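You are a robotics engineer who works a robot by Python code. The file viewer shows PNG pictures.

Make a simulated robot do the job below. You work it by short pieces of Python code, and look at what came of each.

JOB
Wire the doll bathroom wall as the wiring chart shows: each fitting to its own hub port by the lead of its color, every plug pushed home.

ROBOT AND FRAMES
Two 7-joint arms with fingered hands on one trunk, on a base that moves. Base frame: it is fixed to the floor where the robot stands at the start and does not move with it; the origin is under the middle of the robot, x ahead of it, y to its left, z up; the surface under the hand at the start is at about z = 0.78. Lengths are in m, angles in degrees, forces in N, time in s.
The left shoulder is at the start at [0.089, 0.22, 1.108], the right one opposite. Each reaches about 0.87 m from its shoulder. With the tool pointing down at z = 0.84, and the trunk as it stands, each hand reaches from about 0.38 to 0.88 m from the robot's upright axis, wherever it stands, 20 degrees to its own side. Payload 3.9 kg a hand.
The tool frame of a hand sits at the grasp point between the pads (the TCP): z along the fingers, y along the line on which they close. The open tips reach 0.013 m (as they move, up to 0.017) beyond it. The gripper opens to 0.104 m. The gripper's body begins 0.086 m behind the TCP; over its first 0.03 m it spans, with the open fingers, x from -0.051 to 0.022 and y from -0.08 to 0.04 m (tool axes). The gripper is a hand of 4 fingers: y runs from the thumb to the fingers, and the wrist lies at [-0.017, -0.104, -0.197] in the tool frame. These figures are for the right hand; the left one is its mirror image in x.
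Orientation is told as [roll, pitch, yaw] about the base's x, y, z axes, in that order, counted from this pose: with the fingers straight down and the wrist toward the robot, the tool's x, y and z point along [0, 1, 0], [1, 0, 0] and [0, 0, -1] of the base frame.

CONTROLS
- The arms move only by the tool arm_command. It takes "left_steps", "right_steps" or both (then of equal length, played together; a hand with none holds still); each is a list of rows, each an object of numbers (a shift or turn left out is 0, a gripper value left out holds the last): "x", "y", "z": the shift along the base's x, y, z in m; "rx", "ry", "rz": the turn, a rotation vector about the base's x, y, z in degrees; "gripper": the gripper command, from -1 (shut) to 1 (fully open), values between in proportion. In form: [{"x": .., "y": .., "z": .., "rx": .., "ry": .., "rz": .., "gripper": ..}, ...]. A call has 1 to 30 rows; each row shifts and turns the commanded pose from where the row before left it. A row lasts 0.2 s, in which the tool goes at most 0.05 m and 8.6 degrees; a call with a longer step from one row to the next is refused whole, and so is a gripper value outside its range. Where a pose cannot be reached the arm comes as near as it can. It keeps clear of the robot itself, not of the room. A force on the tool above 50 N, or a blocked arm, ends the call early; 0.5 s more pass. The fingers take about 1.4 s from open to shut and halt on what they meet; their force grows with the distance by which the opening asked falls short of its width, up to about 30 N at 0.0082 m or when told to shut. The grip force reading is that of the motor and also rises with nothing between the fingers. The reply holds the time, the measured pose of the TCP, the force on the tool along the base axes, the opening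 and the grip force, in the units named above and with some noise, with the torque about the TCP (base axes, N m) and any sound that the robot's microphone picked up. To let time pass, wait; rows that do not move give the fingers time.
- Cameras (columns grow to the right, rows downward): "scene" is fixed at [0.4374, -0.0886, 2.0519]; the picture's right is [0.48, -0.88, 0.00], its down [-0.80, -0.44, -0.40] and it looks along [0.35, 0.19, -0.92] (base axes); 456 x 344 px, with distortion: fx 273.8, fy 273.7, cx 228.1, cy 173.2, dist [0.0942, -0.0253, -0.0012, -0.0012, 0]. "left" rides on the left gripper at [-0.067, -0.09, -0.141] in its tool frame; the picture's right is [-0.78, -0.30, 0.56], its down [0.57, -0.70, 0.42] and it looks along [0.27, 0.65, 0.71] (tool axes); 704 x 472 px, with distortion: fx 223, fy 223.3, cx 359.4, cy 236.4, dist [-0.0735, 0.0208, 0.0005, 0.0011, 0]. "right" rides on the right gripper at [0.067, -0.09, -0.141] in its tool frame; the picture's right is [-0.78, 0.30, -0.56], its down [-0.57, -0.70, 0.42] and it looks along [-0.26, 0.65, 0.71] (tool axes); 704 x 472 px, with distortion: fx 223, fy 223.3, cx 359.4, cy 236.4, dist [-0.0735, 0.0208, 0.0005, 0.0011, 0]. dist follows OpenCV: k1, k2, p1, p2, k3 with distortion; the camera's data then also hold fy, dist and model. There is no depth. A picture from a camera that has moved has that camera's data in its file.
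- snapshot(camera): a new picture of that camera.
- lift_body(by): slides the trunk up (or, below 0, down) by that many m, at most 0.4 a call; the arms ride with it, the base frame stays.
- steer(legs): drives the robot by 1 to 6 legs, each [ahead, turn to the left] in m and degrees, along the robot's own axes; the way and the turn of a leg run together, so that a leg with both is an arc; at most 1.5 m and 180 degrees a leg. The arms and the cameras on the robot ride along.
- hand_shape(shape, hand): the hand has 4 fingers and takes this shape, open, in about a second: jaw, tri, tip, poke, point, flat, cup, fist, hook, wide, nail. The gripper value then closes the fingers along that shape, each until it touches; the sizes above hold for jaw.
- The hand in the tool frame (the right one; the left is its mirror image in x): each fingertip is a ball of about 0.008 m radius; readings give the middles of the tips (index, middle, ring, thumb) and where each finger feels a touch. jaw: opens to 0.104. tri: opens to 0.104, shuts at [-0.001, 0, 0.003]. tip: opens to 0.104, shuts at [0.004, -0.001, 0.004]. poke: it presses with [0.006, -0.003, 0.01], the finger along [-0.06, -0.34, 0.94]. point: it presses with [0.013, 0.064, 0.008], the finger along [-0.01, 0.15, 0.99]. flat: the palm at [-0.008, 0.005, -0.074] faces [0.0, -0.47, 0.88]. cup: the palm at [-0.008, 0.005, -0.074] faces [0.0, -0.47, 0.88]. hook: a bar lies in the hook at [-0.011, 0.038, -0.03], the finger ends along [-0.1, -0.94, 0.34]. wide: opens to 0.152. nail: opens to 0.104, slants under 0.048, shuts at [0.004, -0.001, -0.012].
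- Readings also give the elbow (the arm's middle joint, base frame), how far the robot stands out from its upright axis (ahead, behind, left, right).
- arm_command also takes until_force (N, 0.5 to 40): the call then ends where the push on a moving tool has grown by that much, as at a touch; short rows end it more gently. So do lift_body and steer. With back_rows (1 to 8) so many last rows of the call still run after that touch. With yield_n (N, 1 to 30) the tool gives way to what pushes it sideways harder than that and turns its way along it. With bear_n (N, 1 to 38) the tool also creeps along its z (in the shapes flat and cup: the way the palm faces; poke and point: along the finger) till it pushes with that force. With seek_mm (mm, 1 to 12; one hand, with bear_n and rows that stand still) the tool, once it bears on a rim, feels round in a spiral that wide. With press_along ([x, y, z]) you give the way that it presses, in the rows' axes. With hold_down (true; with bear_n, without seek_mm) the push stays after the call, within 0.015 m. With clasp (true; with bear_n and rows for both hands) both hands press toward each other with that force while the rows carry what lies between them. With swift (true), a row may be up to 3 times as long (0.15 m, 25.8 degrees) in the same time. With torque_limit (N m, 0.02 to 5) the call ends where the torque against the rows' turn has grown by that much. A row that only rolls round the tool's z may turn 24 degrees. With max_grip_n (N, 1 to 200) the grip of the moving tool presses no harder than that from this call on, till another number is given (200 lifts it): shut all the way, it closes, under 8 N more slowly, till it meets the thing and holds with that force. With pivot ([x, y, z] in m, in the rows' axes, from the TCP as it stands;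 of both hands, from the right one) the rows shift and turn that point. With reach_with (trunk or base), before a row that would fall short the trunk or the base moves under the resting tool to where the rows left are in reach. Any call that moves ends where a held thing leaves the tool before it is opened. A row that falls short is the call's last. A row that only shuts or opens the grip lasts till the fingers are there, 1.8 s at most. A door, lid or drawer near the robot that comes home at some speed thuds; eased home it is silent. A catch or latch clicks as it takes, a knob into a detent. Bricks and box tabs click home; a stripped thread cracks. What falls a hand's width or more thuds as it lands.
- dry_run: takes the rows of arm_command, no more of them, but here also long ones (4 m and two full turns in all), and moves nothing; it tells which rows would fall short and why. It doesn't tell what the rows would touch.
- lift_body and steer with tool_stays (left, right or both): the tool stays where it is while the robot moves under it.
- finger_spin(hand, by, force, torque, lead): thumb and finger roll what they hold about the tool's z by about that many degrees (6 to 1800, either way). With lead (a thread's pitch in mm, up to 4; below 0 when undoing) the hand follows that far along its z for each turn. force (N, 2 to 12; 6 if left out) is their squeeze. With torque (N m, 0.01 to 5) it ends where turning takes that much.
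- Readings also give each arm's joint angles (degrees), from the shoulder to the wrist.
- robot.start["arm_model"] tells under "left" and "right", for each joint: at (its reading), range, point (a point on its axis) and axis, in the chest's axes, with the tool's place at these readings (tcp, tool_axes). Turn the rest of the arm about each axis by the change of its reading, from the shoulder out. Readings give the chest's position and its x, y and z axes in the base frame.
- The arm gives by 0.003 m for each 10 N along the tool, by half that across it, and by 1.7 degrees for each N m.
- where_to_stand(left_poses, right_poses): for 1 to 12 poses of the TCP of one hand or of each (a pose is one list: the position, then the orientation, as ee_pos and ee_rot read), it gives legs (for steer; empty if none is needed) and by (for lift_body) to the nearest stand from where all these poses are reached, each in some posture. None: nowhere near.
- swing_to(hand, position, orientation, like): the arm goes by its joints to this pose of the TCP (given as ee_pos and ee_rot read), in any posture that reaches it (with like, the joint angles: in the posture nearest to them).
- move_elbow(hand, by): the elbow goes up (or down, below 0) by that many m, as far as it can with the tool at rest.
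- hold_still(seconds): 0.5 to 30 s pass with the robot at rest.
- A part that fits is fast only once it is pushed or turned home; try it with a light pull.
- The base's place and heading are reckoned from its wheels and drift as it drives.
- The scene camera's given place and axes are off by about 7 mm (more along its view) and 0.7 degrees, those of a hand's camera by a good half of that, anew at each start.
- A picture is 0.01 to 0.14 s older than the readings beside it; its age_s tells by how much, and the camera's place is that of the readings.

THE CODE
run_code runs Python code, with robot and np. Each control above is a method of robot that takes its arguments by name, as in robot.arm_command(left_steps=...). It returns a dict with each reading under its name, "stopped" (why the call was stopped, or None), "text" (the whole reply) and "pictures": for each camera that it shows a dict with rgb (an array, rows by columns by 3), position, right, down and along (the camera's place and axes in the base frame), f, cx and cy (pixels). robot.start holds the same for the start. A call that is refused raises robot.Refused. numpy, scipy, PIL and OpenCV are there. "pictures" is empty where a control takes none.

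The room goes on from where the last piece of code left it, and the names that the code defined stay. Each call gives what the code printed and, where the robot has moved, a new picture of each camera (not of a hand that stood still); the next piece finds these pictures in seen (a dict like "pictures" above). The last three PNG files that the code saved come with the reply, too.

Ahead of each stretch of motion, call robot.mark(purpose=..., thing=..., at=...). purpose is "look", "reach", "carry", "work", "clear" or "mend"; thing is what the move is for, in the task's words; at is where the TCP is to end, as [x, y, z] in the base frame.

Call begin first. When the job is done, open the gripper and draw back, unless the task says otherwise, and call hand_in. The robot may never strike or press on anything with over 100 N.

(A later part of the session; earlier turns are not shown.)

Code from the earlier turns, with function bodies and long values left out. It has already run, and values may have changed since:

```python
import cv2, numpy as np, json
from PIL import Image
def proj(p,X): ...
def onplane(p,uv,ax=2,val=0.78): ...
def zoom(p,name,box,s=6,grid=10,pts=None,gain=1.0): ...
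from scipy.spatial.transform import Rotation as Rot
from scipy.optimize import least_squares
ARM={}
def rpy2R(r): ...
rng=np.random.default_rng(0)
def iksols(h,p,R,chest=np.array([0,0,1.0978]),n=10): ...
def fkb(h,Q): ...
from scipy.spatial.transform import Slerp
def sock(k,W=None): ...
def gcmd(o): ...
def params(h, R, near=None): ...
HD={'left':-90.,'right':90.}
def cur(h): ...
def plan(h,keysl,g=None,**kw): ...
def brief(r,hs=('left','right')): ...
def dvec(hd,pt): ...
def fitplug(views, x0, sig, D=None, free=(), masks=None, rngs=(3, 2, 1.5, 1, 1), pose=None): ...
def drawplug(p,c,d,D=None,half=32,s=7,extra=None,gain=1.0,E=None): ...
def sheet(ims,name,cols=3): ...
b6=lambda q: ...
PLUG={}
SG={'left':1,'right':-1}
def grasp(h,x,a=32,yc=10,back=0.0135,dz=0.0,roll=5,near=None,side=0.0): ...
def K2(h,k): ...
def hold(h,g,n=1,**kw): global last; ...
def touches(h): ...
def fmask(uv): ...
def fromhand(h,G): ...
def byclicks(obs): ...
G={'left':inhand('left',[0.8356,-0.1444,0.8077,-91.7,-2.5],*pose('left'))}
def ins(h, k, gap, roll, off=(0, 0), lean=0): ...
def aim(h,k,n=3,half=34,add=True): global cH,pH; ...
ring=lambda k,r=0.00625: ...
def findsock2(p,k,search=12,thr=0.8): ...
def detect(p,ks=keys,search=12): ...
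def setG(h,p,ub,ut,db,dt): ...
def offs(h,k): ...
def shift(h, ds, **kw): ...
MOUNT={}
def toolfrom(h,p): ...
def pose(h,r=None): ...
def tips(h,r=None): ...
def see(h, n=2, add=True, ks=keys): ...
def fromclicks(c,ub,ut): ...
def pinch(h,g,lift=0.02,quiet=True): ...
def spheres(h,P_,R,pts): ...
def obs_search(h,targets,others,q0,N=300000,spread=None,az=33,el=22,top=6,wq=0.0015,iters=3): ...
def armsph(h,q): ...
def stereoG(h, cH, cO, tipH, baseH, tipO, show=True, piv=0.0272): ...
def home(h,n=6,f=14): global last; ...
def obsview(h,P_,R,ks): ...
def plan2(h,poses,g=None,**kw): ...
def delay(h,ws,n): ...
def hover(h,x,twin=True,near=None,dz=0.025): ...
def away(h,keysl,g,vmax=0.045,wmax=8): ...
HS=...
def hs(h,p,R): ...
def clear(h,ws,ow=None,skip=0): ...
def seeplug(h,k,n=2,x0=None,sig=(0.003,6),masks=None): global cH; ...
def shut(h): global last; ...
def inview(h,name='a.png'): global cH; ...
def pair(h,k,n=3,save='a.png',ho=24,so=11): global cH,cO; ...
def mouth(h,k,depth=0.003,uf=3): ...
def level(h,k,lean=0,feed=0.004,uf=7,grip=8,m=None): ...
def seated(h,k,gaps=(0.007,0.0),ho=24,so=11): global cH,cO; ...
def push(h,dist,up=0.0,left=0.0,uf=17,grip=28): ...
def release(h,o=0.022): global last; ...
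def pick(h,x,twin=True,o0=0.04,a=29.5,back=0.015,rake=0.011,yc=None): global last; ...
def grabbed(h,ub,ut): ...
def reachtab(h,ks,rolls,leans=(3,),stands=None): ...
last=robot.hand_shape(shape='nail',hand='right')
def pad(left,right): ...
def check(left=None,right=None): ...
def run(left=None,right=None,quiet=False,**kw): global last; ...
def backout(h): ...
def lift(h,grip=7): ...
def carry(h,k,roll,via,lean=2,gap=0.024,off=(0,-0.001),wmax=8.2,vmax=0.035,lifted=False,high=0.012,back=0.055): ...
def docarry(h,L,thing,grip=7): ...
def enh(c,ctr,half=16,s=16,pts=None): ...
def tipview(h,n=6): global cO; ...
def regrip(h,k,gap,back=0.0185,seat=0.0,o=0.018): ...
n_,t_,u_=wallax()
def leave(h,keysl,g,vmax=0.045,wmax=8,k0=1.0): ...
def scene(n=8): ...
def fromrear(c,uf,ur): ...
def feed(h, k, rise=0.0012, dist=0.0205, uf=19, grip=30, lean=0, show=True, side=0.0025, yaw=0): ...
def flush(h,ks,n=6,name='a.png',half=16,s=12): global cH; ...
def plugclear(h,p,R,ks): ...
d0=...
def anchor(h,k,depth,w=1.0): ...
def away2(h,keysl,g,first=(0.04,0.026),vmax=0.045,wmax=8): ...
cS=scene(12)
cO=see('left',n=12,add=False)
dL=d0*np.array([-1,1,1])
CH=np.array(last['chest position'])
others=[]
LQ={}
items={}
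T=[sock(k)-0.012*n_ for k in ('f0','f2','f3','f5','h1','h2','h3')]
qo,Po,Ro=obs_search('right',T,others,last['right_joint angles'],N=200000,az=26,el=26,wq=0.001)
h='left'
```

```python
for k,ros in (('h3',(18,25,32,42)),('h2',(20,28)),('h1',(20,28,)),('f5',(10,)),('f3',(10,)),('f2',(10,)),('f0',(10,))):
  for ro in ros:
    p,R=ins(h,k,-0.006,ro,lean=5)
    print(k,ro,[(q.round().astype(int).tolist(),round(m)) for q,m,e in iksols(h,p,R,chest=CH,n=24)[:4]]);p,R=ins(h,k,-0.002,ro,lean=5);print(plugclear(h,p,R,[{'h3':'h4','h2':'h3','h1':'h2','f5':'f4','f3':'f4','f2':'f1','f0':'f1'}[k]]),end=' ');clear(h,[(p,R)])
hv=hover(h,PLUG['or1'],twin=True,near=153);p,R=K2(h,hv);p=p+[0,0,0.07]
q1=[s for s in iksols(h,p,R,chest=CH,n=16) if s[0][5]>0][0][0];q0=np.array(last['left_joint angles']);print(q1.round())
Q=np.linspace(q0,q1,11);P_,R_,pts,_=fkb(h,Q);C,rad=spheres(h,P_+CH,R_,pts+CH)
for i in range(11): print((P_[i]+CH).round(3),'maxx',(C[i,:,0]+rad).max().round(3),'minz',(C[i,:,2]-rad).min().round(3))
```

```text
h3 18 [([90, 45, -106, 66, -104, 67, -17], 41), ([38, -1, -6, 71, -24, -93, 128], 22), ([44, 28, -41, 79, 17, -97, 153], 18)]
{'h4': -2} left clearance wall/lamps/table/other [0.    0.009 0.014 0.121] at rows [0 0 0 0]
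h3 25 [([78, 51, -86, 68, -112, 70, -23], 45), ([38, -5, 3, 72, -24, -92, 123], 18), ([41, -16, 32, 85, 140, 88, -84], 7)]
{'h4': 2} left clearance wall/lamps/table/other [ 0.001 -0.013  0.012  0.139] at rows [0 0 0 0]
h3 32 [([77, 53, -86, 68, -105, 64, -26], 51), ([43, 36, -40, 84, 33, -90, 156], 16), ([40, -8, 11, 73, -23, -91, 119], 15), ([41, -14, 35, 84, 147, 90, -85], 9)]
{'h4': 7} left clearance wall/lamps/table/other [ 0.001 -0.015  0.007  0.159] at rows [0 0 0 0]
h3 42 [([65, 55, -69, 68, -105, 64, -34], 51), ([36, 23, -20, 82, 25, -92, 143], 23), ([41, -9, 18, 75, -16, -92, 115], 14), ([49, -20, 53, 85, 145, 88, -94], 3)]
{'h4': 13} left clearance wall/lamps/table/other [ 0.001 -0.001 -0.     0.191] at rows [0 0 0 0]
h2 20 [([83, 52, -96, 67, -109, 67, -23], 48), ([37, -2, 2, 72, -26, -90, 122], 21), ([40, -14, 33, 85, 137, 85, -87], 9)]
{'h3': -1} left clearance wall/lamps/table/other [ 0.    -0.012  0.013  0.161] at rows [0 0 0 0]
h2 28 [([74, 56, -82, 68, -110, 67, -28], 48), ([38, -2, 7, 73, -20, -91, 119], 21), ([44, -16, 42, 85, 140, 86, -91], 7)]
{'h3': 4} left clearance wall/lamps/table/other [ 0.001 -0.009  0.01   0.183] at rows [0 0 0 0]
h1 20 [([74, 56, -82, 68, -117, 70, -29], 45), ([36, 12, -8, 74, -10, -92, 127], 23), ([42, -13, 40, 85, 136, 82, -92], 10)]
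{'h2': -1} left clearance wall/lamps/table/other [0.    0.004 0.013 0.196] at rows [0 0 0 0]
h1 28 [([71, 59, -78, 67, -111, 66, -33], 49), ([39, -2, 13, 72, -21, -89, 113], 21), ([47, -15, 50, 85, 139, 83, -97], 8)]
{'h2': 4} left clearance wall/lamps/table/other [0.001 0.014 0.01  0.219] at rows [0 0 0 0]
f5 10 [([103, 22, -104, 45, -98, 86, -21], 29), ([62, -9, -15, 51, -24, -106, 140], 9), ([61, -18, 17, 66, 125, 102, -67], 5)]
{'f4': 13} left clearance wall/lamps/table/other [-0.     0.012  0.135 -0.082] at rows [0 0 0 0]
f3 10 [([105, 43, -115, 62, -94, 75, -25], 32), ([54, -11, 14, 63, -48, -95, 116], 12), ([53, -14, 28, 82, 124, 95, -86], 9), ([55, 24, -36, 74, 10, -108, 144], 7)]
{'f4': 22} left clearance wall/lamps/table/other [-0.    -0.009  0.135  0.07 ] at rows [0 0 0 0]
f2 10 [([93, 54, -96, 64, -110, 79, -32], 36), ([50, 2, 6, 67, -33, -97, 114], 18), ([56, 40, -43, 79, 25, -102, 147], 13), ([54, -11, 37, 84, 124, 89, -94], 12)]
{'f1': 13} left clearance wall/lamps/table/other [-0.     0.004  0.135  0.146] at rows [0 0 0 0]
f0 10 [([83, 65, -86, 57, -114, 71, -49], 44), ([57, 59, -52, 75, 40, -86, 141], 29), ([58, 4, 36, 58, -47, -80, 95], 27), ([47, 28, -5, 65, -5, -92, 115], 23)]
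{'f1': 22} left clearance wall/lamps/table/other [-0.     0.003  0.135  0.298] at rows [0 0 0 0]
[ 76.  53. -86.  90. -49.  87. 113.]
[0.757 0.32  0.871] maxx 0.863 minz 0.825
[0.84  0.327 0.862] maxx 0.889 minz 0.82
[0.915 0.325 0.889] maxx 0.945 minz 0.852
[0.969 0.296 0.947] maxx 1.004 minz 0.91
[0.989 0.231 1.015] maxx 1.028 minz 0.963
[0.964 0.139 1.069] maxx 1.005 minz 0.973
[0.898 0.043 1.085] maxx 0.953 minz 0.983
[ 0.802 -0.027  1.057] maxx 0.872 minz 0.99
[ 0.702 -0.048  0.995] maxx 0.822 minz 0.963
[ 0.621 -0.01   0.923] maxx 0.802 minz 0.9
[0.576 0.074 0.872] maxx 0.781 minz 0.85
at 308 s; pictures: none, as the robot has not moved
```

```python
others=[];LQ={}
for k,ro in (('h3',20),('h2',28),('h1',28),('f5',10),('f3',10),('f2',10),('f0',10)): items[k]=ins('left',k,-0.002,ro,lean=5)
items['f5pre']=ins('left','f5',0.09,10,lean=5)
for k,(p,R) in items.items():
    S_=[s for s in iksols('left',p,R,chest=CH,n=20) if s[0][5]>0 and s[0][4]<0 and s[0][2]<0]
    if not S_: print(k,'none');continue
    LQ[k]=S_[0][0];others.append(armsph('left',S_[0][0]))
BL={'f5':['f6','f7','f8'],'f3':['f4','f5','f6','f7','f8'],'f2':['f3','f4','f5','f6','f7','f8'],'f0':['f1','f2','f3','f4','f5','f6'],'h3':['h4','h5','h6','f6','f7','f8'],'h2':['h3','h4','h5','f6','f7','f8'],'h1':['h2','h3','h4','f6','f7','f8']}
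def obs2(h,q0,N=200000,az=24,el=26,wq=0.001,top=6,iters=4,fam=None):
    CHs=CH;lo,hi=ARM[h]['rng'].T;q0=np.array(q0,float);best=None
    for it in range(iters):
        Q=rng.uniform(lo+12,hi-12,size=(N,7)) if it==0 else np.clip(best[rng.integers(len(best),size=N)]+rng.normal(size=(N,7))*(12,6,3)[min(it-1,2)],lo+12,hi-12)
        if fam: Q[:,5]=fam*np.maximum(np.abs(Q[:,5]),20)
        P_,R,pts,_=fkb(h,Q);P_=P_+CHs;pts=pts+CHs
        C,rad=spheres(h,P_,R,pts)
        floor=np.where((C[...,1]+rad>-0.25)&(C[...,0]+rad>0.68),0.90+np.clip((C[...,0]+rad-0.75)*0.6,0,0.045),0.82)
        pen=np.clip(floor+rad-C[...,2],0,None).sum(1)
        wallx=np.where((C[...,1]+rad>-0.24)&(C[...,2]-rad<1.10),0.86,0.96)
        pen+=np.clip(C[...,0]+rad-wallx,0,None).sum(1)
        pen+=np.clip(0.16+rad-np.hypot(C[...,0]-CHs[0],C[...,1]),0,None)[:,:10].sum(1)
        if it:
            for oc,orad in others: pen+=np.clip(0.05+rad[None,:,None]+orad[None,None]-np.linalg.norm(C[:,:,None]-oc[None,None],axis=3),0,None).sum((1,2))
        else: pen+=np.clip(C[...,1]+rad+0.15,0,None).sum(1)
        cp=P_+R@MOUNT[h][0];Rcam=R@MOUNT[h][1];res_=1e9
        for k,bl in BL.items():
            T=sock(k)-0.010*n_
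            v=T-cp;c=np.einsum('nji,nj->ni',Rcam,v);z=np.maximum(c[:,2],0.02);a=c[:,0]/z*(-SG[h]);b=c[:,1]/z
            pen+=0.1*(np.clip(np.abs(a)-1.4,0,3)+np.clip(np.abs(b)-0.9,0,3)+np.clip(np.minimum(a+0.2,b+0.38),0,3))+(c[:,2]<0.02)
            lat=v[:,1]*(-SG[h])
            pen+=0.004*(np.clip(np.degrees(np.arctan2(v[:,0],lat))-az,0,None)+np.clip(np.degrees(np.arctan2(-v[:,2],lat))-el,0,None))
            for j in bl:
                w=cp-sock(j);vt=v@t_;f=-(w@t_)/np.where(np.abs(vt)<1e-6,1e-6,vt);q=w+f[:,None]*v
                dd=np.hypot(q[:,2],np.clip(-(q@n_)-0.03,0,None));pen+=np.where((f>0)&(f<1),np.clip(0.0105-dd,0,None),0)*3
            res_=np.minimum(res_,0.223/z*np.sqrt(1+0.5*(a*a+b*b))) if k[0]=='f' else res_
        cost=pen*30-np.minimum(res_,1.0)+wq*np.linalg.norm(Q-q0,axis=1)
        j=np.argsort(cost)[:200 if it==0 else 40];best=Q[j];N=40000
    for i in j[:top]: print(Q[i].round().astype(int),'pen %.3f px/mm %.2f'%(pen[i],res_[i]),'tcp',P_[i].round(3),np.round(params(h,R[i])),'cam',cp[i].round(3),'elbow',pts[i,3].round(2))
    return Q[j[0]],P_[j[0]],R[j[0]]
qo,Po,Ro=obs2('right',last['right_joint angles'],fam=1,wq=0.002)
obsview('right',Po,Ro,('f0','f2','f3','f5','h1','h2','h3'))
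```

```text
f5pre none
[  86   74 -100   81  -32   80  -74] pen 0.001 px/mm 0.91 tcp [ 0.736 -0.155  0.948] [-51. -54.  62.] cam [ 0.845 -0.264  1.041] elbow [ 0.47 -0.44  1.17]
[ 81  71 -91  72 -31  94 -68] pen 0.000 px/mm 0.86 tcp [ 0.738 -0.169  0.979] [-62. -67.  55.] cam [ 0.861 -0.28   1.05 ] elbow [ 0.48 -0.43  1.15]
[ 84  77 -98  76 -32  89 -75] pen 0.000 px/mm 0.85 tcp [ 0.732 -0.2    0.964] [-56. -59.  59.] cam [ 0.847 -0.31   1.05 ] elbow [ 0.46 -0.45  1.17]
[ 77  75 -85  79 -36  89 -68] pen 0.000 px/mm 0.85 tcp [ 0.729 -0.167  0.971] [-57. -60.  59.] cam [ 0.843 -0.279  1.055] elbow [ 0.46 -0.45  1.15]
[ 86  79 -99  82 -33  83 -78] pen 0.000 px/mm 0.85 tcp [ 0.729 -0.189  0.96 ] [-49. -52.  64.] cam [ 0.836 -0.297  1.056] elbow [ 0.45 -0.45  1.18]
[ 76  72 -85  76 -34  90 -67] pen 0.000 px/mm 0.83 tcp [ 0.733 -0.16   0.968] [-63. -66.  57.] cam [ 0.851 -0.275  1.042] elbow [ 0.47 -0.44  1.14]
f0 [ 71. 425.] px/mm up 0.98 along 1.01 az 6 el 8
f2 [ 71. 405.] px/mm up 1.13 along 1.21 az 7 el 11
f3 [ 71. 390.] px/mm up 1.22 along 1.34 az 8 el 12
f5 [ 70. 346.] px/mm up 1.47 along 1.76 az 11 el 18
h1 [137. 324.] px/mm up 0.58 along 0.68 az 5 el 22
h2 [140. 315.] px/mm up 0.59 along 0.71 az 5 el 23
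h3 [142. 306.] px/mm up 0.60 along 0.74 az 6 el 25
at 308 s; pictures: none, as the robot has not moved
```

```python
OBS_R2=(Po.copy(),Ro.copy());QR2=qo.copy();oc,orad=armsph('right',qo)
h='left';lo,hi=ARM[h]['rng'].T;q0=np.array(last['left_joint angles'])
hv=hover(h,PLUG['or1'],twin=True,near=153);ph,Rh=K2(h,hv)
ends=[]
for dz in (0.04,0.07):
    for s in iksols(h,ph+[0,0,dz],Rh,chest=CH,n=16):
        if s[0][5]>0 and s[0][4]<0: ends.append((dz,s[0]))
print(ends)
def segcost(Qa,Qb,n=9):
    f=np.linspace(0,1,n)[None,:,None];Q=(Qa[:,None]*(1-f)+Qb[:,None]*f).reshape(-1,7)
    P_,R,pts,_=fkb(h,Q);P_=P_+CH;C,rad=spheres(h,P_,R,pts+CH);m=len(Qa)
    pen=(np.clip(C[...,0]+rad-0.82,0,None).sum(1)+np.clip(0.85+rad-C[...,2],0,None).sum(1)+np.clip(0.18+rad-np.hypot(C[...,0]-CH[0],C[...,1]),0,None)[:,:10].sum(1)
         +np.clip(0.06+rad[None,:,None]+orad[None,None]-np.linalg.norm(C[:,:,None]-oc[None,None],axis=3),0,None).sum((1,2))).reshape(m,n)
    P_=P_.reshape(m,n,3);d=P_[:,-1]-P_[:,0];s=np.clip(np.einsum('mnj,mj->mn',P_-P_[:,:1],d)/(d*d).sum(1)[:,None],0,1)
    dev=np.linalg.norm(P_-P_[:,:1]-s[...,None]*d[:,None],axis=2).max(1);ln=np.linalg.norm(np.diff(P_,axis=1),axis=2).sum(1)
    return pen,dev,ln,P_
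q1=ends[-1][1];best=None
for it in range(5):
    N=6000;Qm=np.clip((q0+q1)/2+rng.normal(size=(N,7))*[25,20,35,25,50,40,25] if it==0 else best[rng.integers(len(best),size=N)]+rng.normal(size=(N,7))*(10,6,3,2)[it-1],lo+12,hi-12)
    Qm[:,5]=np.minimum(Qm[:,5],-35)
    pa,da,la,_=segcost(np.tile(q0,(N,1)),Qm);pb,db,lb,_=segcost(Qm,np.tile(q1,(N,1)))
    c=20*(pa[:,3:].sum(1)+pb.sum(1))+la+lb+20*np.clip(db-0.13,0,None)+5*np.clip(da-0.06,0,None)+0.002*(np.abs(Qm-q0).max(1)+np.abs(Qm-q1).max(1))
    j=np.argsort(c)[:40];best=Qm[j]
i=j[0];qm=Qm[i];print(qm.round(),c[i],da[i],db[i],la[i],lb[i],pa[i].round(3),pb[i].round(3))
print(segcost(q0[None],qm[None])[3].round(3),segcost(qm[None],q1[None])[3].round(3))
```

```text
[(0.04, array([ 79.28900149,  51.72157076, -94.26031511,  89.32187209,
       -46.12260865,  81.9720576 , 108.45170266])), (0.07, array([ 81.59232958,  53.52958124, -92.93879452,  91.17065865,
       -44.5754503 ,  83.90792912, 110.27458709]))]
[ 25.  51. -20. 132.  96. -42.  65.] 1.7583596049604682 0.061059976728716964 0.12596373976462713 0.4270088791944052 0.5867214689415577 [0.09  0.077 0.045 0.017 0.    0.    0.    0.    0.   ] [0. 0. 0. 0. 0. 0. 0. 0. 0.]
[[[ 0.757  0.32   0.871]
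  [ 0.766  0.274  0.88 ]
  [ 0.77   0.226  0.893]
  [ 0.766  0.178  0.91 ]
  [ 0.757  0.131  0.931]
  [ 0.74   0.086  0.956]
  [ 0.717  0.044  0.985]
  [ 0.688  0.007  1.016]
  [ 0.652 -0.025  1.051]]] [[[ 0.652 -0.025  1.051]
  [ 0.717 -0.036  1.072]
  [ 0.748 -0.049  1.104]
  [ 0.74  -0.07   1.129]
  [ 0.699 -0.095  1.129]
  [ 0.642 -0.109  1.09 ]
  [ 0.592 -0.092  1.016]
  [ 0.568 -0.03   0.932]
  [ 0.576  0.074  0.872]]]
at 308 s; pictures: none, as the robot has not moved
```

```python
Pm,Rm,_,_=fkb('left',qm[None]);Pm=Pm[0]+CH;Rm=Rm[0]
pl,Rl=pose('left');Qh=(q0+qm)/2;Pq,Rq,_,_=fkb('left',Qh[None])
LL=plan2('left',[(Pq[0]+CH+[-0.01,0,0.01],Rq[0]),(Pm,Rm)],vmax=0.042,wmax=8)
p,R=pose('right');hu=-R[:,2]-n_*(-R[:,2]@n_);hu/=np.linalg.norm(hu)
sl=Slerp([0,1],Rot.from_matrix([R,Ro]))
LR=plan2('right',[(p-0.045*n_+0.022*hu,R),(np.array([0.78,-0.18,0.985]),sl(0.35).as_matrix()),(Po,Ro)],vmax=0.04,wmax=8)
LL=[(a,b,gcmd(0.04)) for a,b,_ in LL];LL=delay('left',LL,max(len(LR)-len(LL),3))
print(len(LR),len(LL),check(left=LL,right=LR));clear('right',LR,LL);clear('right',LR,LL,skip=3);clear('left',LL,LR)
print([min(plugclear('right',w[0],w[1],['f6','f7','f8']).values()) for w in LR]);print([round((hs('right',w[0],w[1])[:,2]-HS[:,3]).min(),3) for w in LR])
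```

```text
13 17 every row is in reach
right clearance wall/lamps/table/other [0.016 0.015 0.119 0.202] at rows [ 0  0 12 12]
right clearance wall/lamps/table/other [0.065 0.06  0.119 0.202] at rows [12  3 12 12]
left clearance wall/lamps/table/other [0.085 0.055 0.038 0.14 ] at rows [ 0  4  0 16]
[10, 29, 54, 74, 88, 96, 101, 105, 108, 112, 116, 119, 119]
[np.float64(0.924), np.float64(0.942), np.float64(0.956), np.float64(0.962), np.float64(0.962), np.float64(0.958), np.float64(0.952), np.float64(0.944), np.float64(0.935), np.float64(0.926), np.float64(0.916), np.float64(0.905), np.float64(0.899)]
at 308 s; pictures: scene
```

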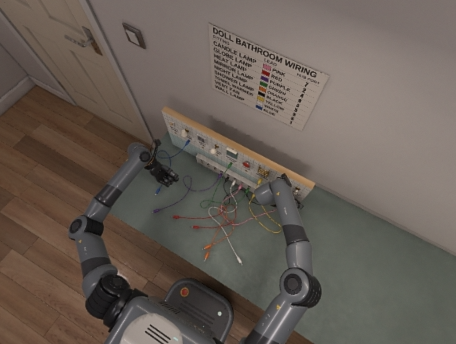

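```python
robot.mark(purpose='reach',thing='orange lead plug (left hand), right hand clears to watch the sockets',at=[float(v) for v in ph])
r=run(left=LL,right=LR)
qa=np.array(last['left_joint angles']);CH=np.array(last['chest position'])
oc,orad=armsph('right',last['right_joint angles'])
for dz,q1 in ends:
    pen,dev,ln,PP=segcost(qa[None],q1[None]);print(dz,pen.round(3),dev,ln,PP.round(3))
```

```text
t 311.6 stopped None
["left joints allow a turn about the tool's z of: [210.0, -150.0]", "right joints allow a turn about the tool's z of: [70.0, -90.0]"]
left {'ee_pos': [0.6523, -0.0247, 1.0521], 'ee_rot': [-82.0, 5.9, -24.2], 'ft_force': [-0.1, -0.4, -0.3], 'wrist_torque': [-0.01, -0.01, 0.01], 'opening': 0.0405, 'grip_force': 0.0, 'fingertips': [[-0.0097, 0.0273, -0.0124], [0.0113, -0.0046, -0.0461], [0.0299, -0.007, -0.0531], [-0.0003, -0.0298, -0.0132]], 'joint angles': [21.4, 39.0, -14.7, 131.9, 89.0, -52.9, 66.0], 'elbow': [0.3993, 0.3905, 0.9002]}
right {'ee_pos': [0.7365, -0.1536, 0.9474], 'ee_rot': [-54.2, 61.6, -141.5], 'ft_force': [0.3, 0.7, 0.3], 'wrist_torque': [-0.02, 0.01, -0.01], 'opening': 0.023, 'grip_force': 0.0, 'fingertips': [[0.0087, 0.018, -0.0116], [-0.0104, -0.0043, -0.046], [-0.0303, -0.0067, -0.0538], [-0.0001, -0.0188, -0.013]], 'joint angles': [84.5, 74.3, -97.2, 80.7, -33.2, 81.2, -72.5], 'elbow': [0.4662, -0.4388, 1.1621]}
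chest [0.195, 0.0008, 1.1003] [0.1965, -0.0004, 0.0]
0.04 [[0.015 0.    0.    0.    0.    0.    0.    0.    0.062]] [0.13113115] [0.62422508] [[[ 0.651 -0.023  1.052]
  [ 0.716 -0.044  1.069]
  [ 0.748 -0.065  1.096]
  [ 0.742 -0.092  1.118]
  [ 0.701 -0.121  1.115]
  [ 0.643 -0.136  1.071]
  [ 0.592 -0.115  0.991]
  [ 0.568 -0.043  0.901]
  [ 0.575  0.076  0.84 ]]]
0.07 [[0.015 0.    0.    0.    0.    0.    0.    0.    0.001]] [0.13532708] [0.6182963] [[[ 0.651 -0.023  1.052]
  [ 0.715 -0.044  1.074]
  [ 0.746 -0.065  1.106]
  [ 0.737 -0.09   1.133]
  [ 0.694 -0.118  1.133]
  [ 0.636 -0.132  1.093]
  [ 0.586 -0.11   1.015]
  [ 0.565 -0.04   0.928]
  [ 0.575  0.076  0.87 ]]]
at 312 s; pictures: scene, right, left
```

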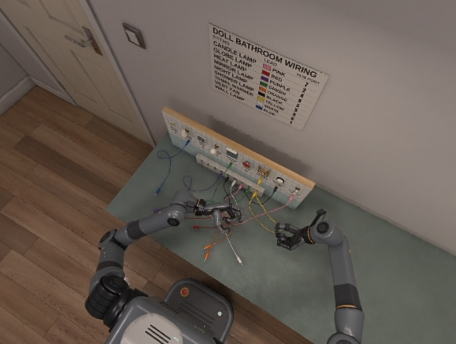

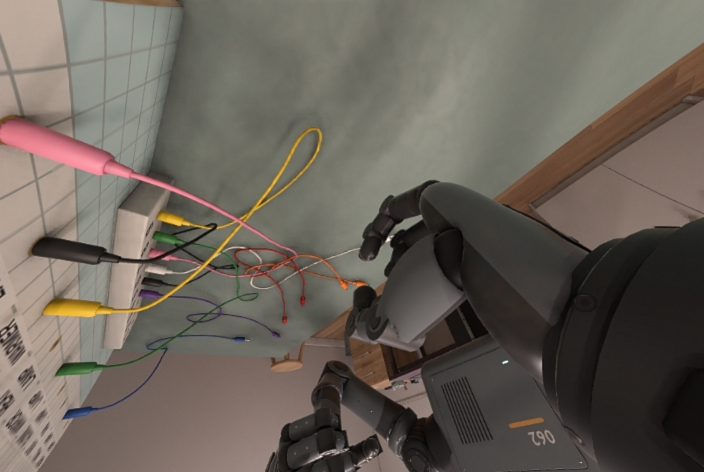

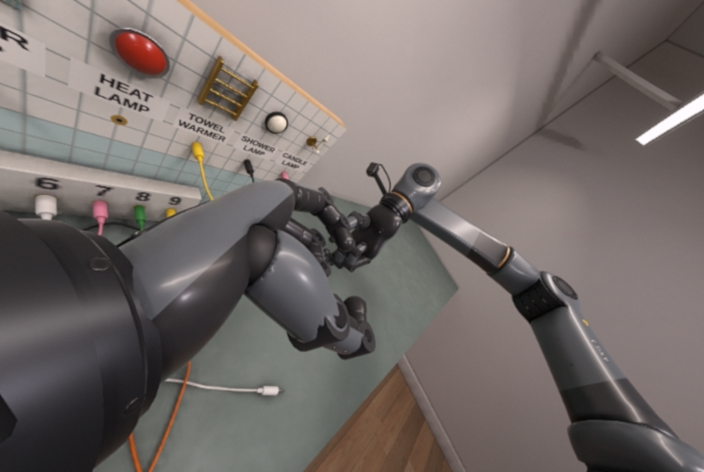

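```python
h='left';dz,q1=ends[0]
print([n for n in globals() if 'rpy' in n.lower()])
import inspect
tgt=ph+[0,0,dz]
rpy=least_squares(lambda a:(rpy2R(a)-Rh).ravel(),[29.,-3,63.]).x;print(rpy,np.abs(rpy2R(rpy)-Rh).max())
last=robot.swing_to(hand='left',position=[float(v) for v in tgt],orientation=[float(v) for v in rpy],like=[float(v) for v in q1]);brief(last,['left'])
HD['left']=params('left',pose('left')[1],150)[0];print(HD)
cH=see('left',add=False);cO=see('right',n=4,add=False)
Image.fromarray(cH['rgb']).save('a.png')
zoom(cO,'b.png',(20,260,200,450),6,gain=1.4,pts=proj(cO,[sock(k)-g*n_ for k in ('f0','f2','f3','f5','h1','h2','h3') for g in (0,0.01)]));
```

```text
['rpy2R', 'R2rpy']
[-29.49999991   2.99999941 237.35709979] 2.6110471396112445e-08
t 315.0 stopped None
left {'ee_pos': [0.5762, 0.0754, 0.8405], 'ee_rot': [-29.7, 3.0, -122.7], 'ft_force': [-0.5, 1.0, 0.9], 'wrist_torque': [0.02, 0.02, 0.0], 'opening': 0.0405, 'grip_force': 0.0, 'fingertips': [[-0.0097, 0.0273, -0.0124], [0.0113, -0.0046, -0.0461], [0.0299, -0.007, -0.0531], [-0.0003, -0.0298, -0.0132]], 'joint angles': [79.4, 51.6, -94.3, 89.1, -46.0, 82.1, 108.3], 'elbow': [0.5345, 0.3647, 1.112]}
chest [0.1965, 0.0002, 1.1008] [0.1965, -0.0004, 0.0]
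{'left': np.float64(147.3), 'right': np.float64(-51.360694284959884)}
at 315 s; pictures: scene, left, a.png, b.png
```

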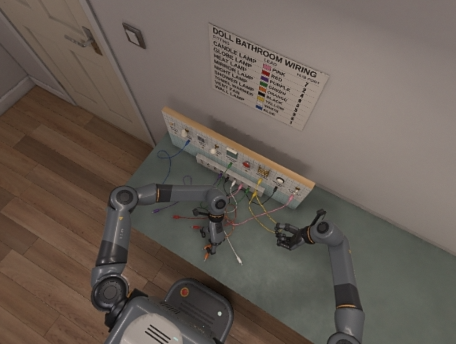

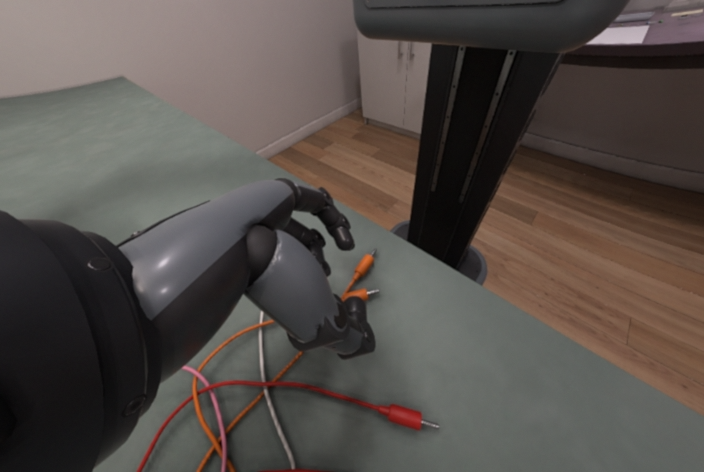

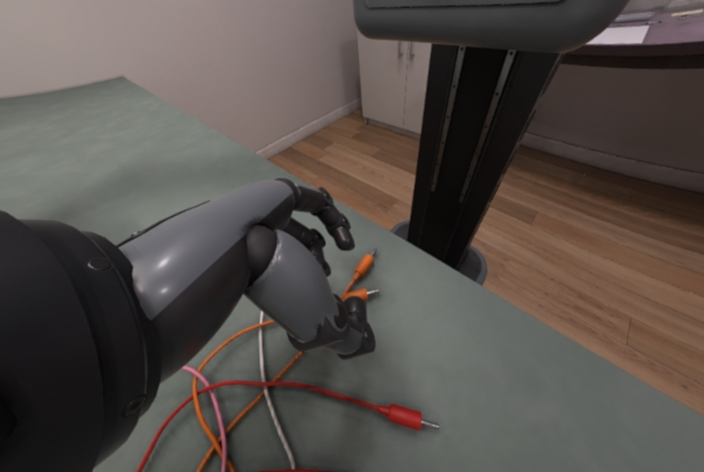

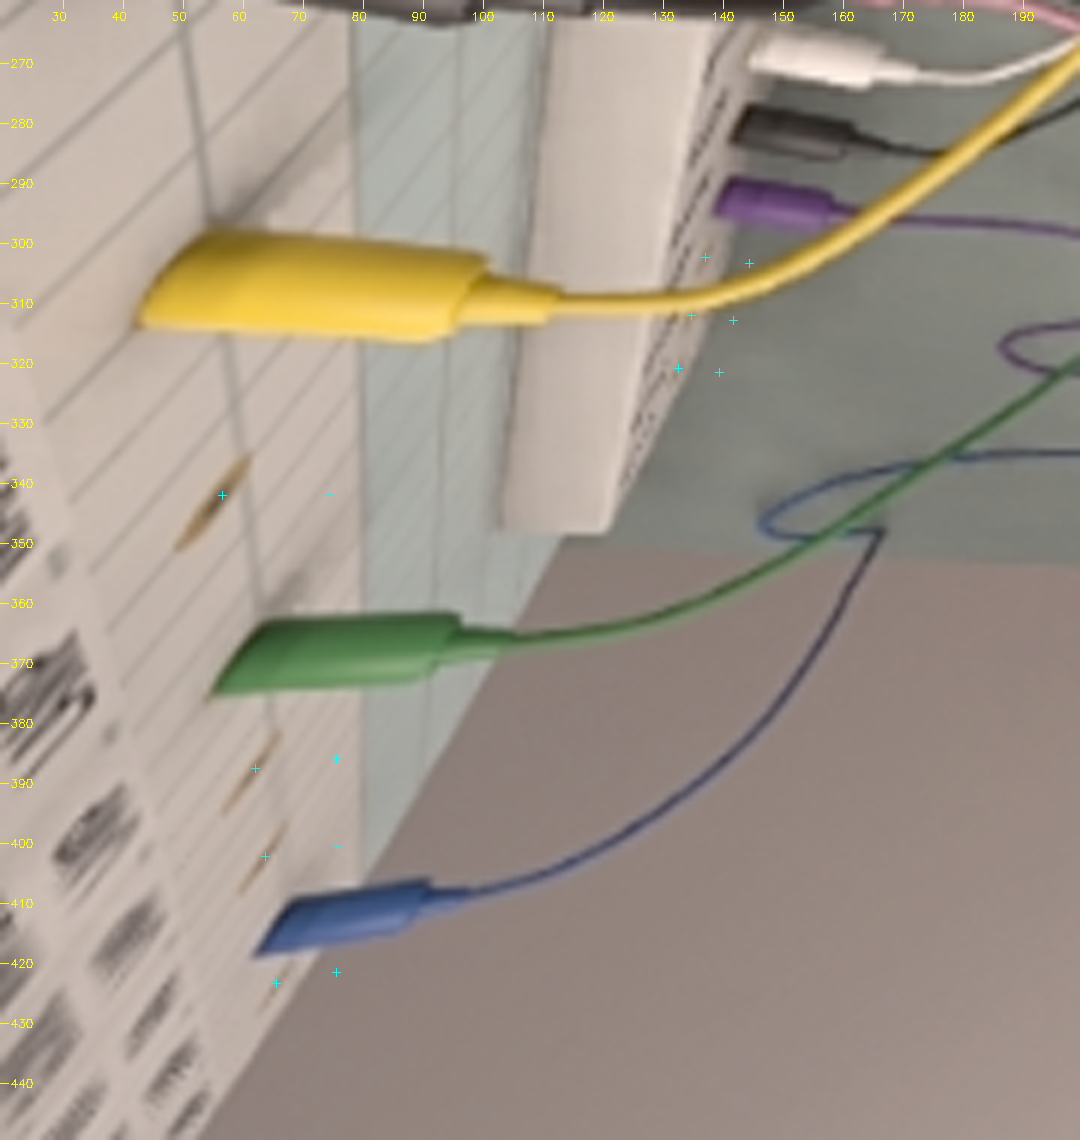

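```python
cH=see('left',n=6,add=False)
zoom(cH,'a.png',(325,235,395,315),12,gain=1.3,grid=5,pts=proj(cH,[PLUG[k][:3] for k in ('or1','or2')]))
zoom(cH,'b.png',(130,300,450,472),5,gain=1.3)
zoom(cO,'c.png',(200,230,380,345),8,gain=1.3);
```

```text
at 315 s; pictures: a.png, b.png, c.png
```

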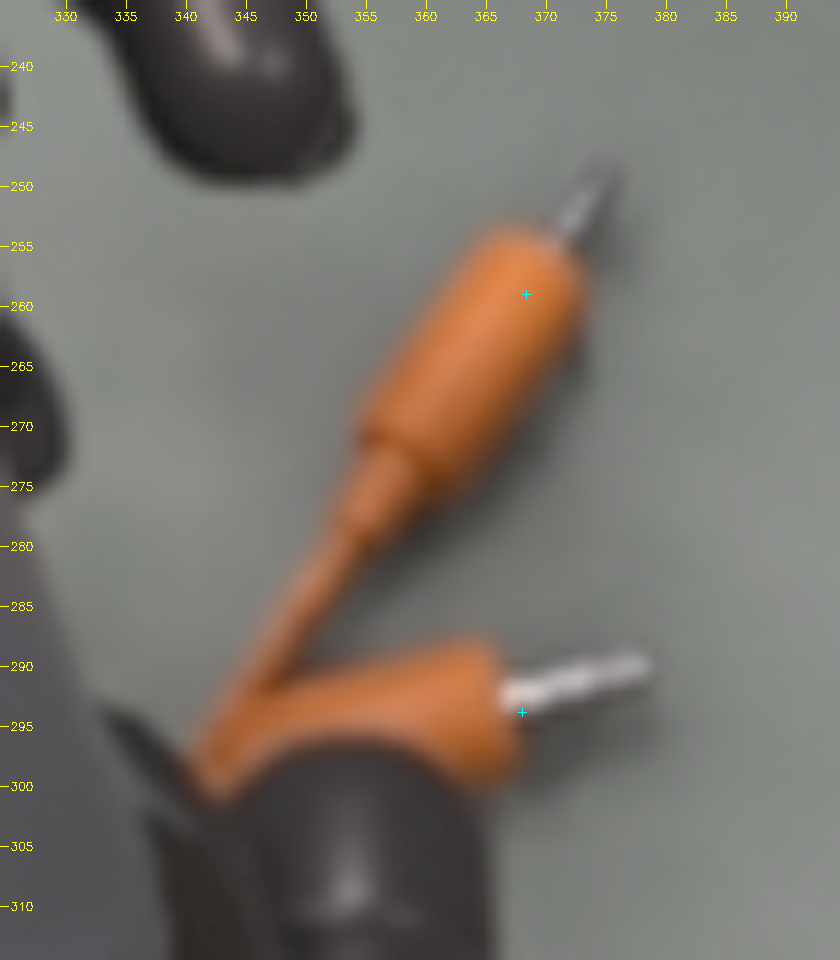

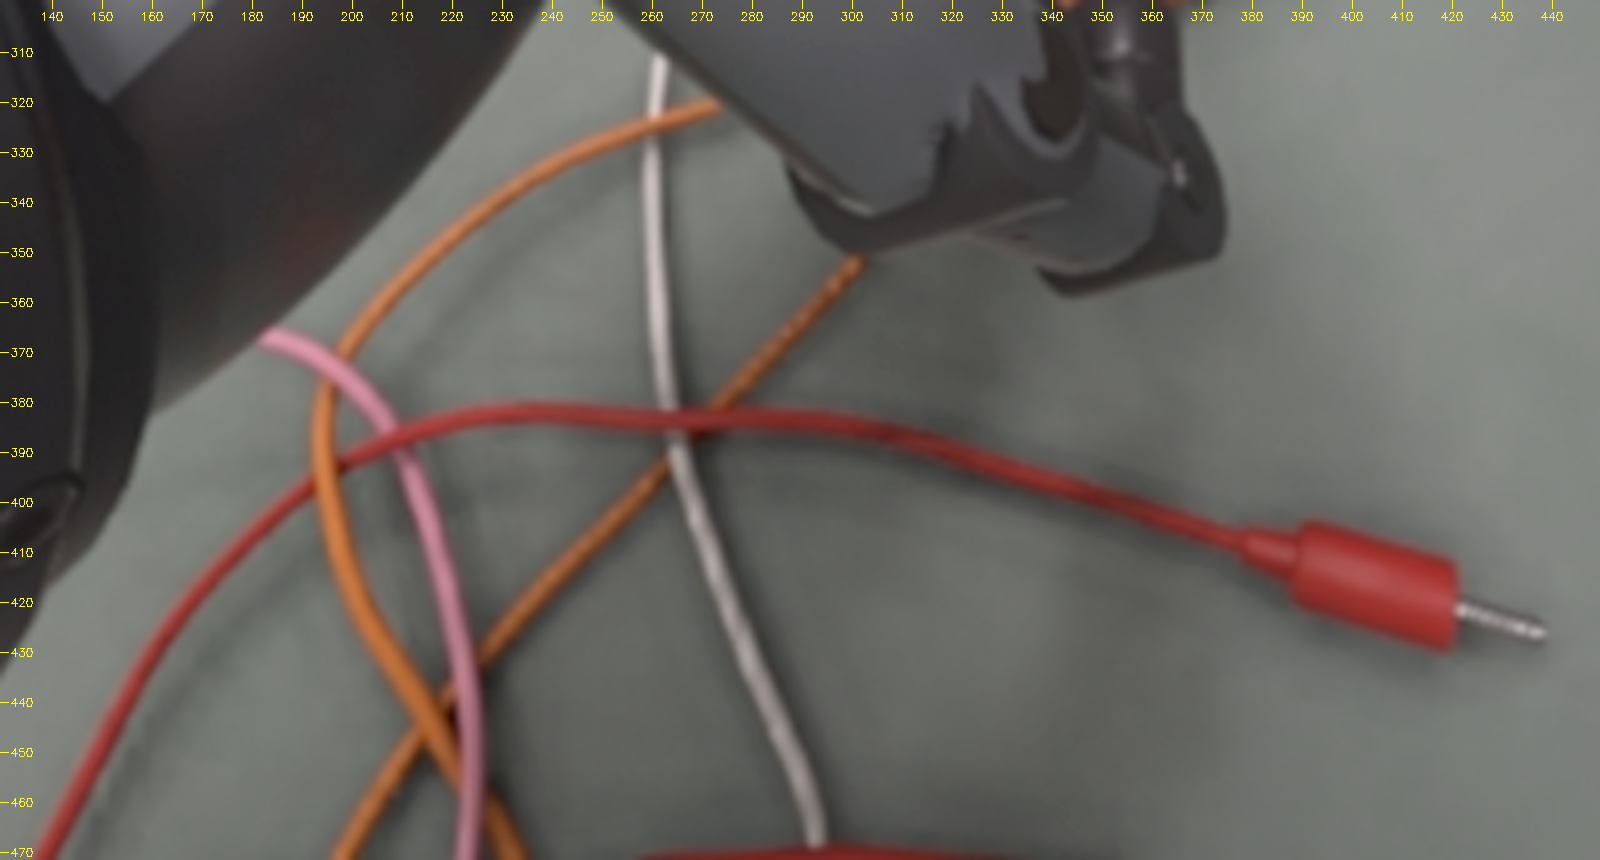

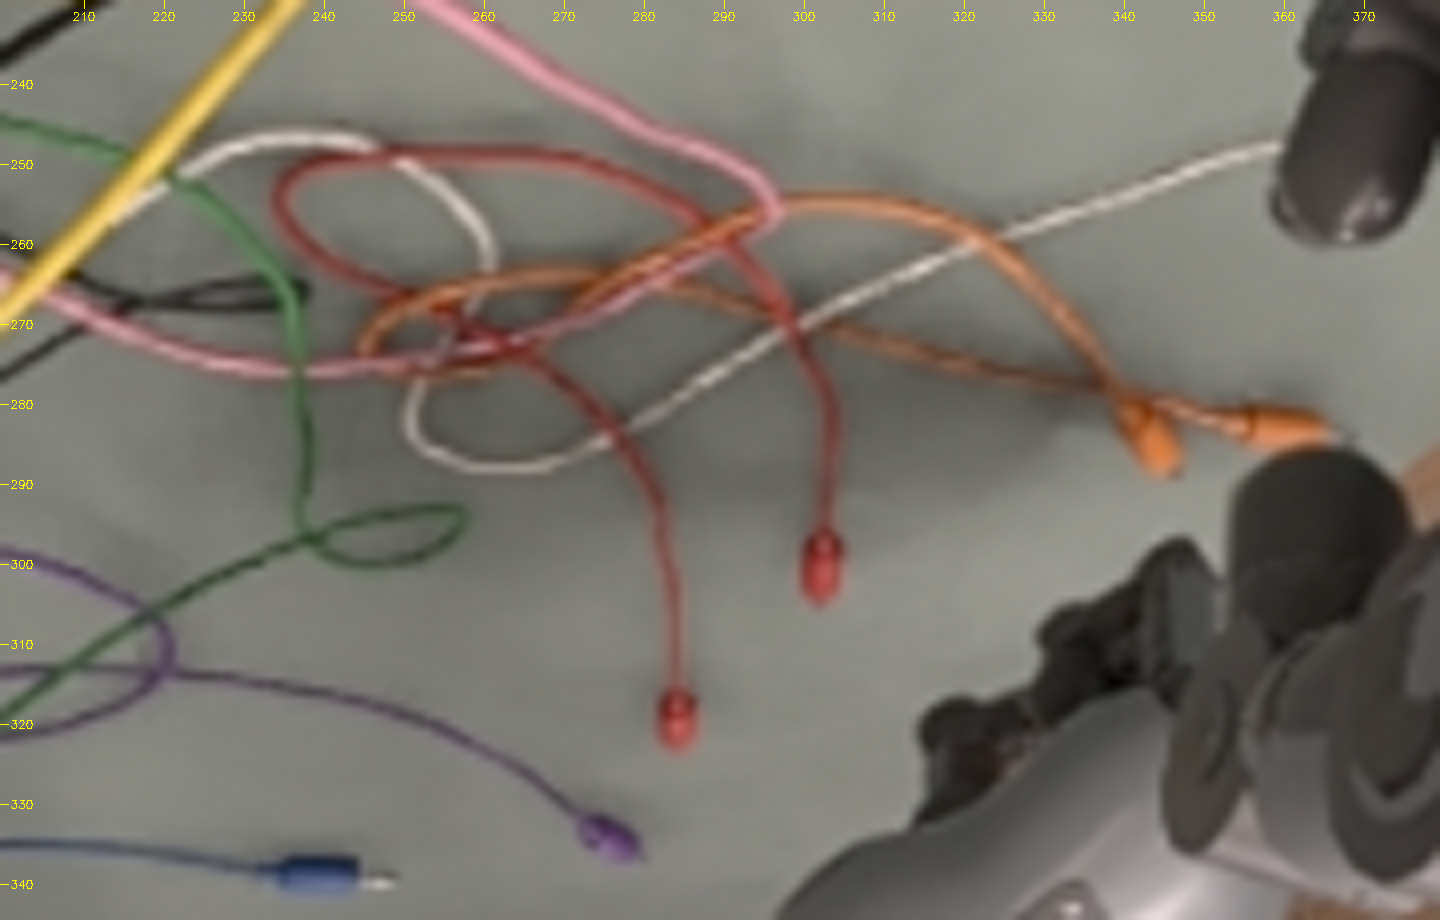

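```python
h='left'
PLUG['or1']=fromclicks(cH,(365.8,293.0),(379,289.6));PLUG['or2']=fromclicks(cH,(369.3,257.2),(375.2,248.8));PLUG['red2']=fromclicks(cH,(420.3,420.8),(439,426.4))
for k in ('or1','or2','red2'):print(k,PLUG[k].round(4))
hv=hover(h,PLUG['or1'],twin=True,near=150);print(hv)
L=plan(h,[hv],vmax=0.02);r=run(left=L)
cH=see('left',n=6,add=False)
zoom(cH,'a.png',(320,225,400,305),12,gain=1.3,grid=5);
```

```text
or1 [5.603000e-01 7.300000e-02 7.862000e-01 1.429031e+02 0.000000e+00]
or2 [ 5.238000e-01  4.900000e-02  7.862000e-01 -1.729702e+02  0.000000e+00]
red2 [  0.6161   0.1702   0.7862 114.7886   0.    ]
(array([0.576431  , 0.0720759 , 0.80215566]), np.float64(147.9031074783586), 29.5, -3)
t 315.8 stopped None
["left joints allow a turn about the tool's z of: [290.0, -60.0]"]
left {'ee_pos': [0.5758, 0.0701, 0.8024], 'ee_rot': [-29.5, 3.1, -122.3], 'ft_force': [-0.6, 0.3, 0.0], 'wrist_torque': [0.01, 0.02, -0.03], 'opening': 0.0405, 'grip_force': 0.1, 'fingertips': [[-0.0097, 0.0273, -0.0124], [0.0113, -0.0046, -0.0461], [0.0299, -0.007, -0.0531], [-0.0003, -0.0298, -0.0132]], 'joint angles': [76.4, 48.2, -95.8, 85.4, -47.5, 79.6, 106.4], 'elbow': [0.5404, 0.356, 1.0909]}
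chest [0.1965, 0.0002, 1.1008] [0.1965, -0.0004, 0.0]
at 316 s; pictures: scene, left, a.png
```

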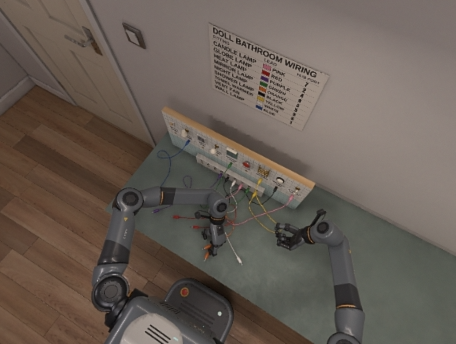

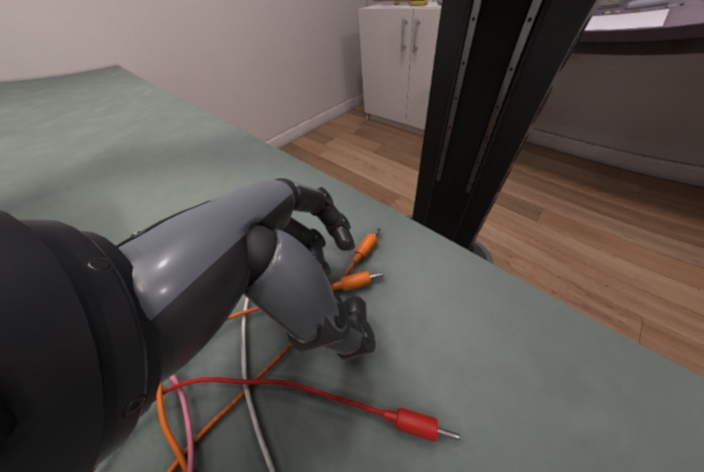

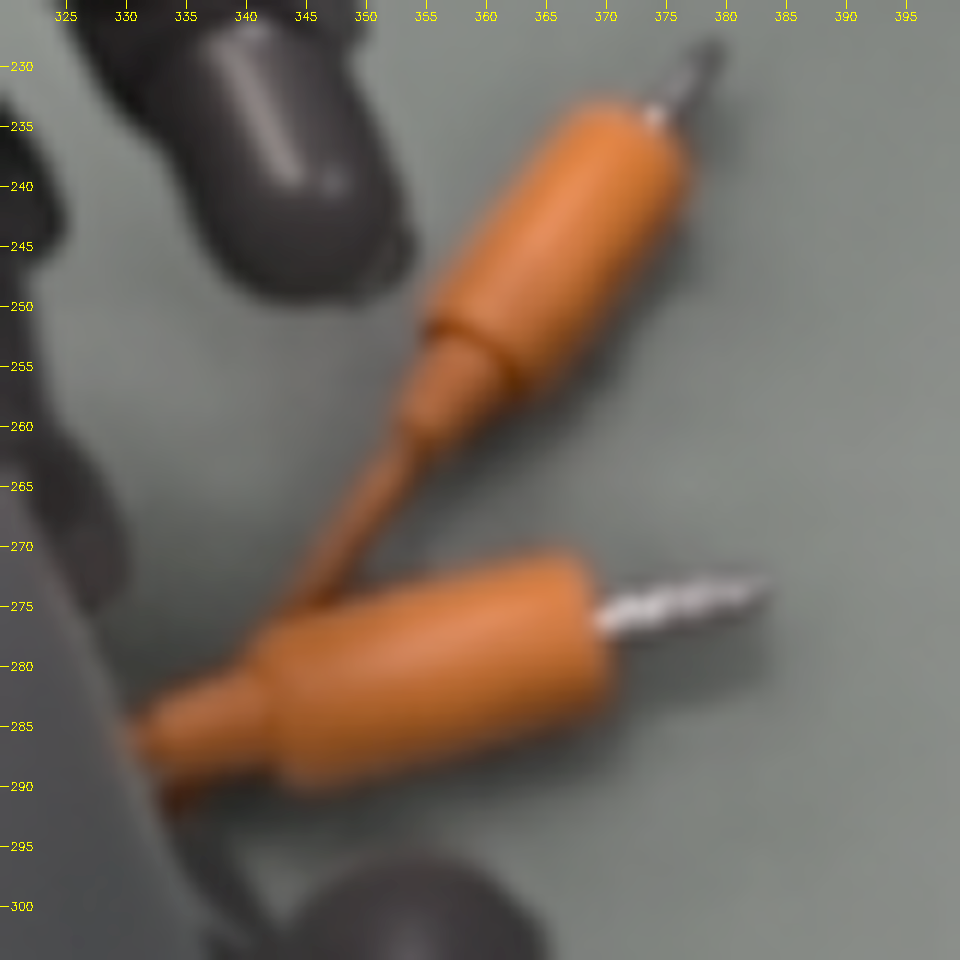

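```python
x0=fromclicks(cH,(368.5,276.3),(383.7,273.2))
x,D,sd,E=fitplug([cH],x0,[0.002,0.002,0.0001,4,0.1],rngs=(3,2,1.5,1,1));print(x0.round(4),x.round(4));PLUG['or1']=x
d=dvec(x[3],0);l=np.cross([0,0,1],d)
for uv in ((359,255),(354.5,261),(345,275),(334,291)):
    q=onplane(cH,[uv],2,0.785)[0]-x[:3];print('s',round(-q@d*1e3,1),'lat',round(q@l*1e3,1))
sheet([drawplug(cH,x[:3],d,half=45,s=6,gain=1.3)],'b.png')
g=lambda dz:grasp(h,x,a=29.5,yc=11,back=0.018,dz=0.002+dz,roll=2.5,near=HD[h])
L=plan(h,[g(0.014)],vmax=0.007,ease=False);L=[(p,R,gcmd(0.023)) for p,R,_ in L]
L+=[K2(h,g(z))+(None,) for z in (0.010,0.006,0.003,0.001,-0.001)]
r=run(left=L,until_force=4.5,quiet=True);print(r['stopped'],r['left_opening']);touches(h);inview(h)
```

```text
[5.612000e-01 7.350000e-02 7.862000e-01 1.404541e+02 0.000000e+00] [ 5.615000e-01  7.370000e-02  7.862000e-01  1.443686e+02 -2.900000e-03]
s 2.2 lat 25.3
s 7.8 lat 20.0
s 19.4 lat 8.3
s 31.8 lat -4.1
None 0.0237
tips [[0.5634, 0.0451, 0.7912], [0.5874, 0.0756, 0.7905]]
at 318 s; pictures: scene, left, b.png, a.png
```

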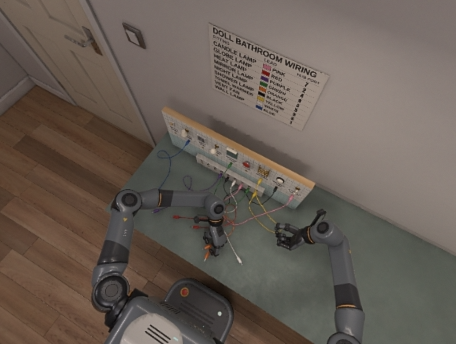

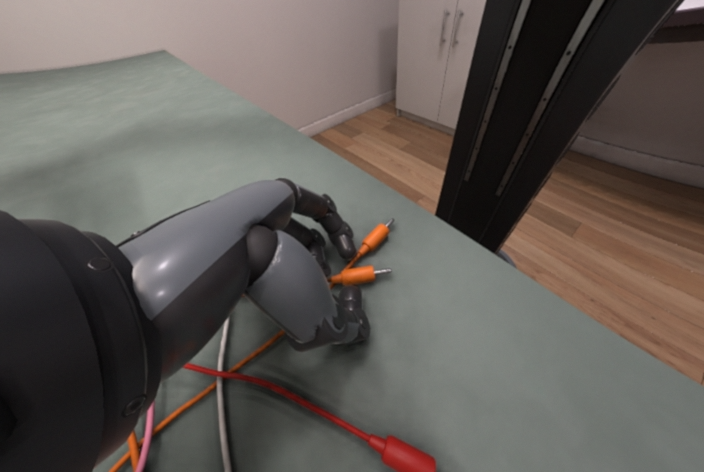

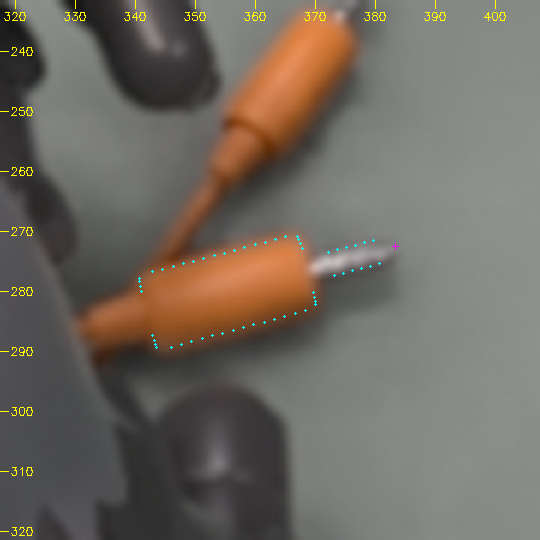

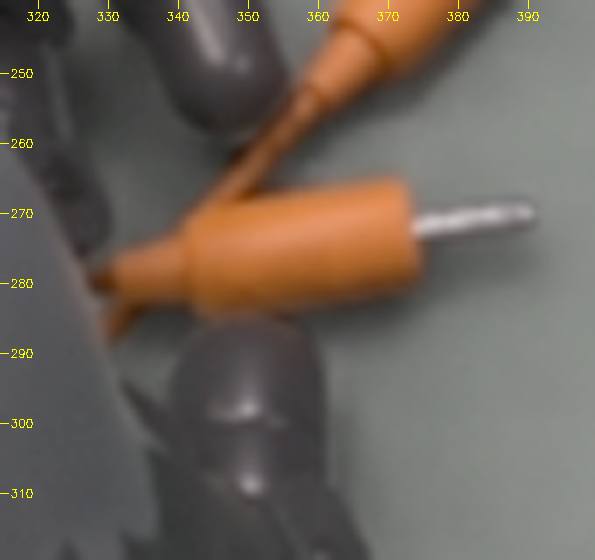

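```python
shut(h);inview(h,'b.png')
```

```text
tips [[0.5654, 0.0447, 0.7907], [0.5877, 0.0759, 0.7898]]
touch 3 [0.5879 0.0722 0.78  ]
t 321.1 stopped None
["left joints allow a turn about the tool's z of: [300.0, -50.0]"]
left {'ee_pos': [0.5743, 0.062, 0.7772], 'ee_rot': [-29.3, 3.0, -114.5], 'ft_force': [0.5, 1.2, 4.5], 'wrist_torque': [0.03, -0.05, 0.05], 'opening': 0.004, 'grip_force': 5.0, 'fingertips': [[-0.0087, 0.0054, -0.0115], [0.0112, -0.0035, -0.0513], [0.0304, -0.0068, -0.0594], [-0.0016, -0.0176, -0.0127]], 'touch': [[-0.005, 0.0006, -0.0095], None, None, [0.0004, -0.01, -0.0084]], 'joint angles': [73.1, 48.8, -96.1, 85.9, -47.4, 72.9, 109.7], 'elbow': [0.5341, 0.3646, 1.0756]}
chest [0.1962, 0.0002, 1.1008] [0.1965, -0.0004, 0.0]
tips [[0.57, 0.0572, 0.7912], [0.5857, 0.0754, 0.79]]
touch 0 [0.5741 0.0608 0.7879]
touch 3 [0.5823 0.0689 0.7848]
at 321 s; pictures: scene, left, b.png
```

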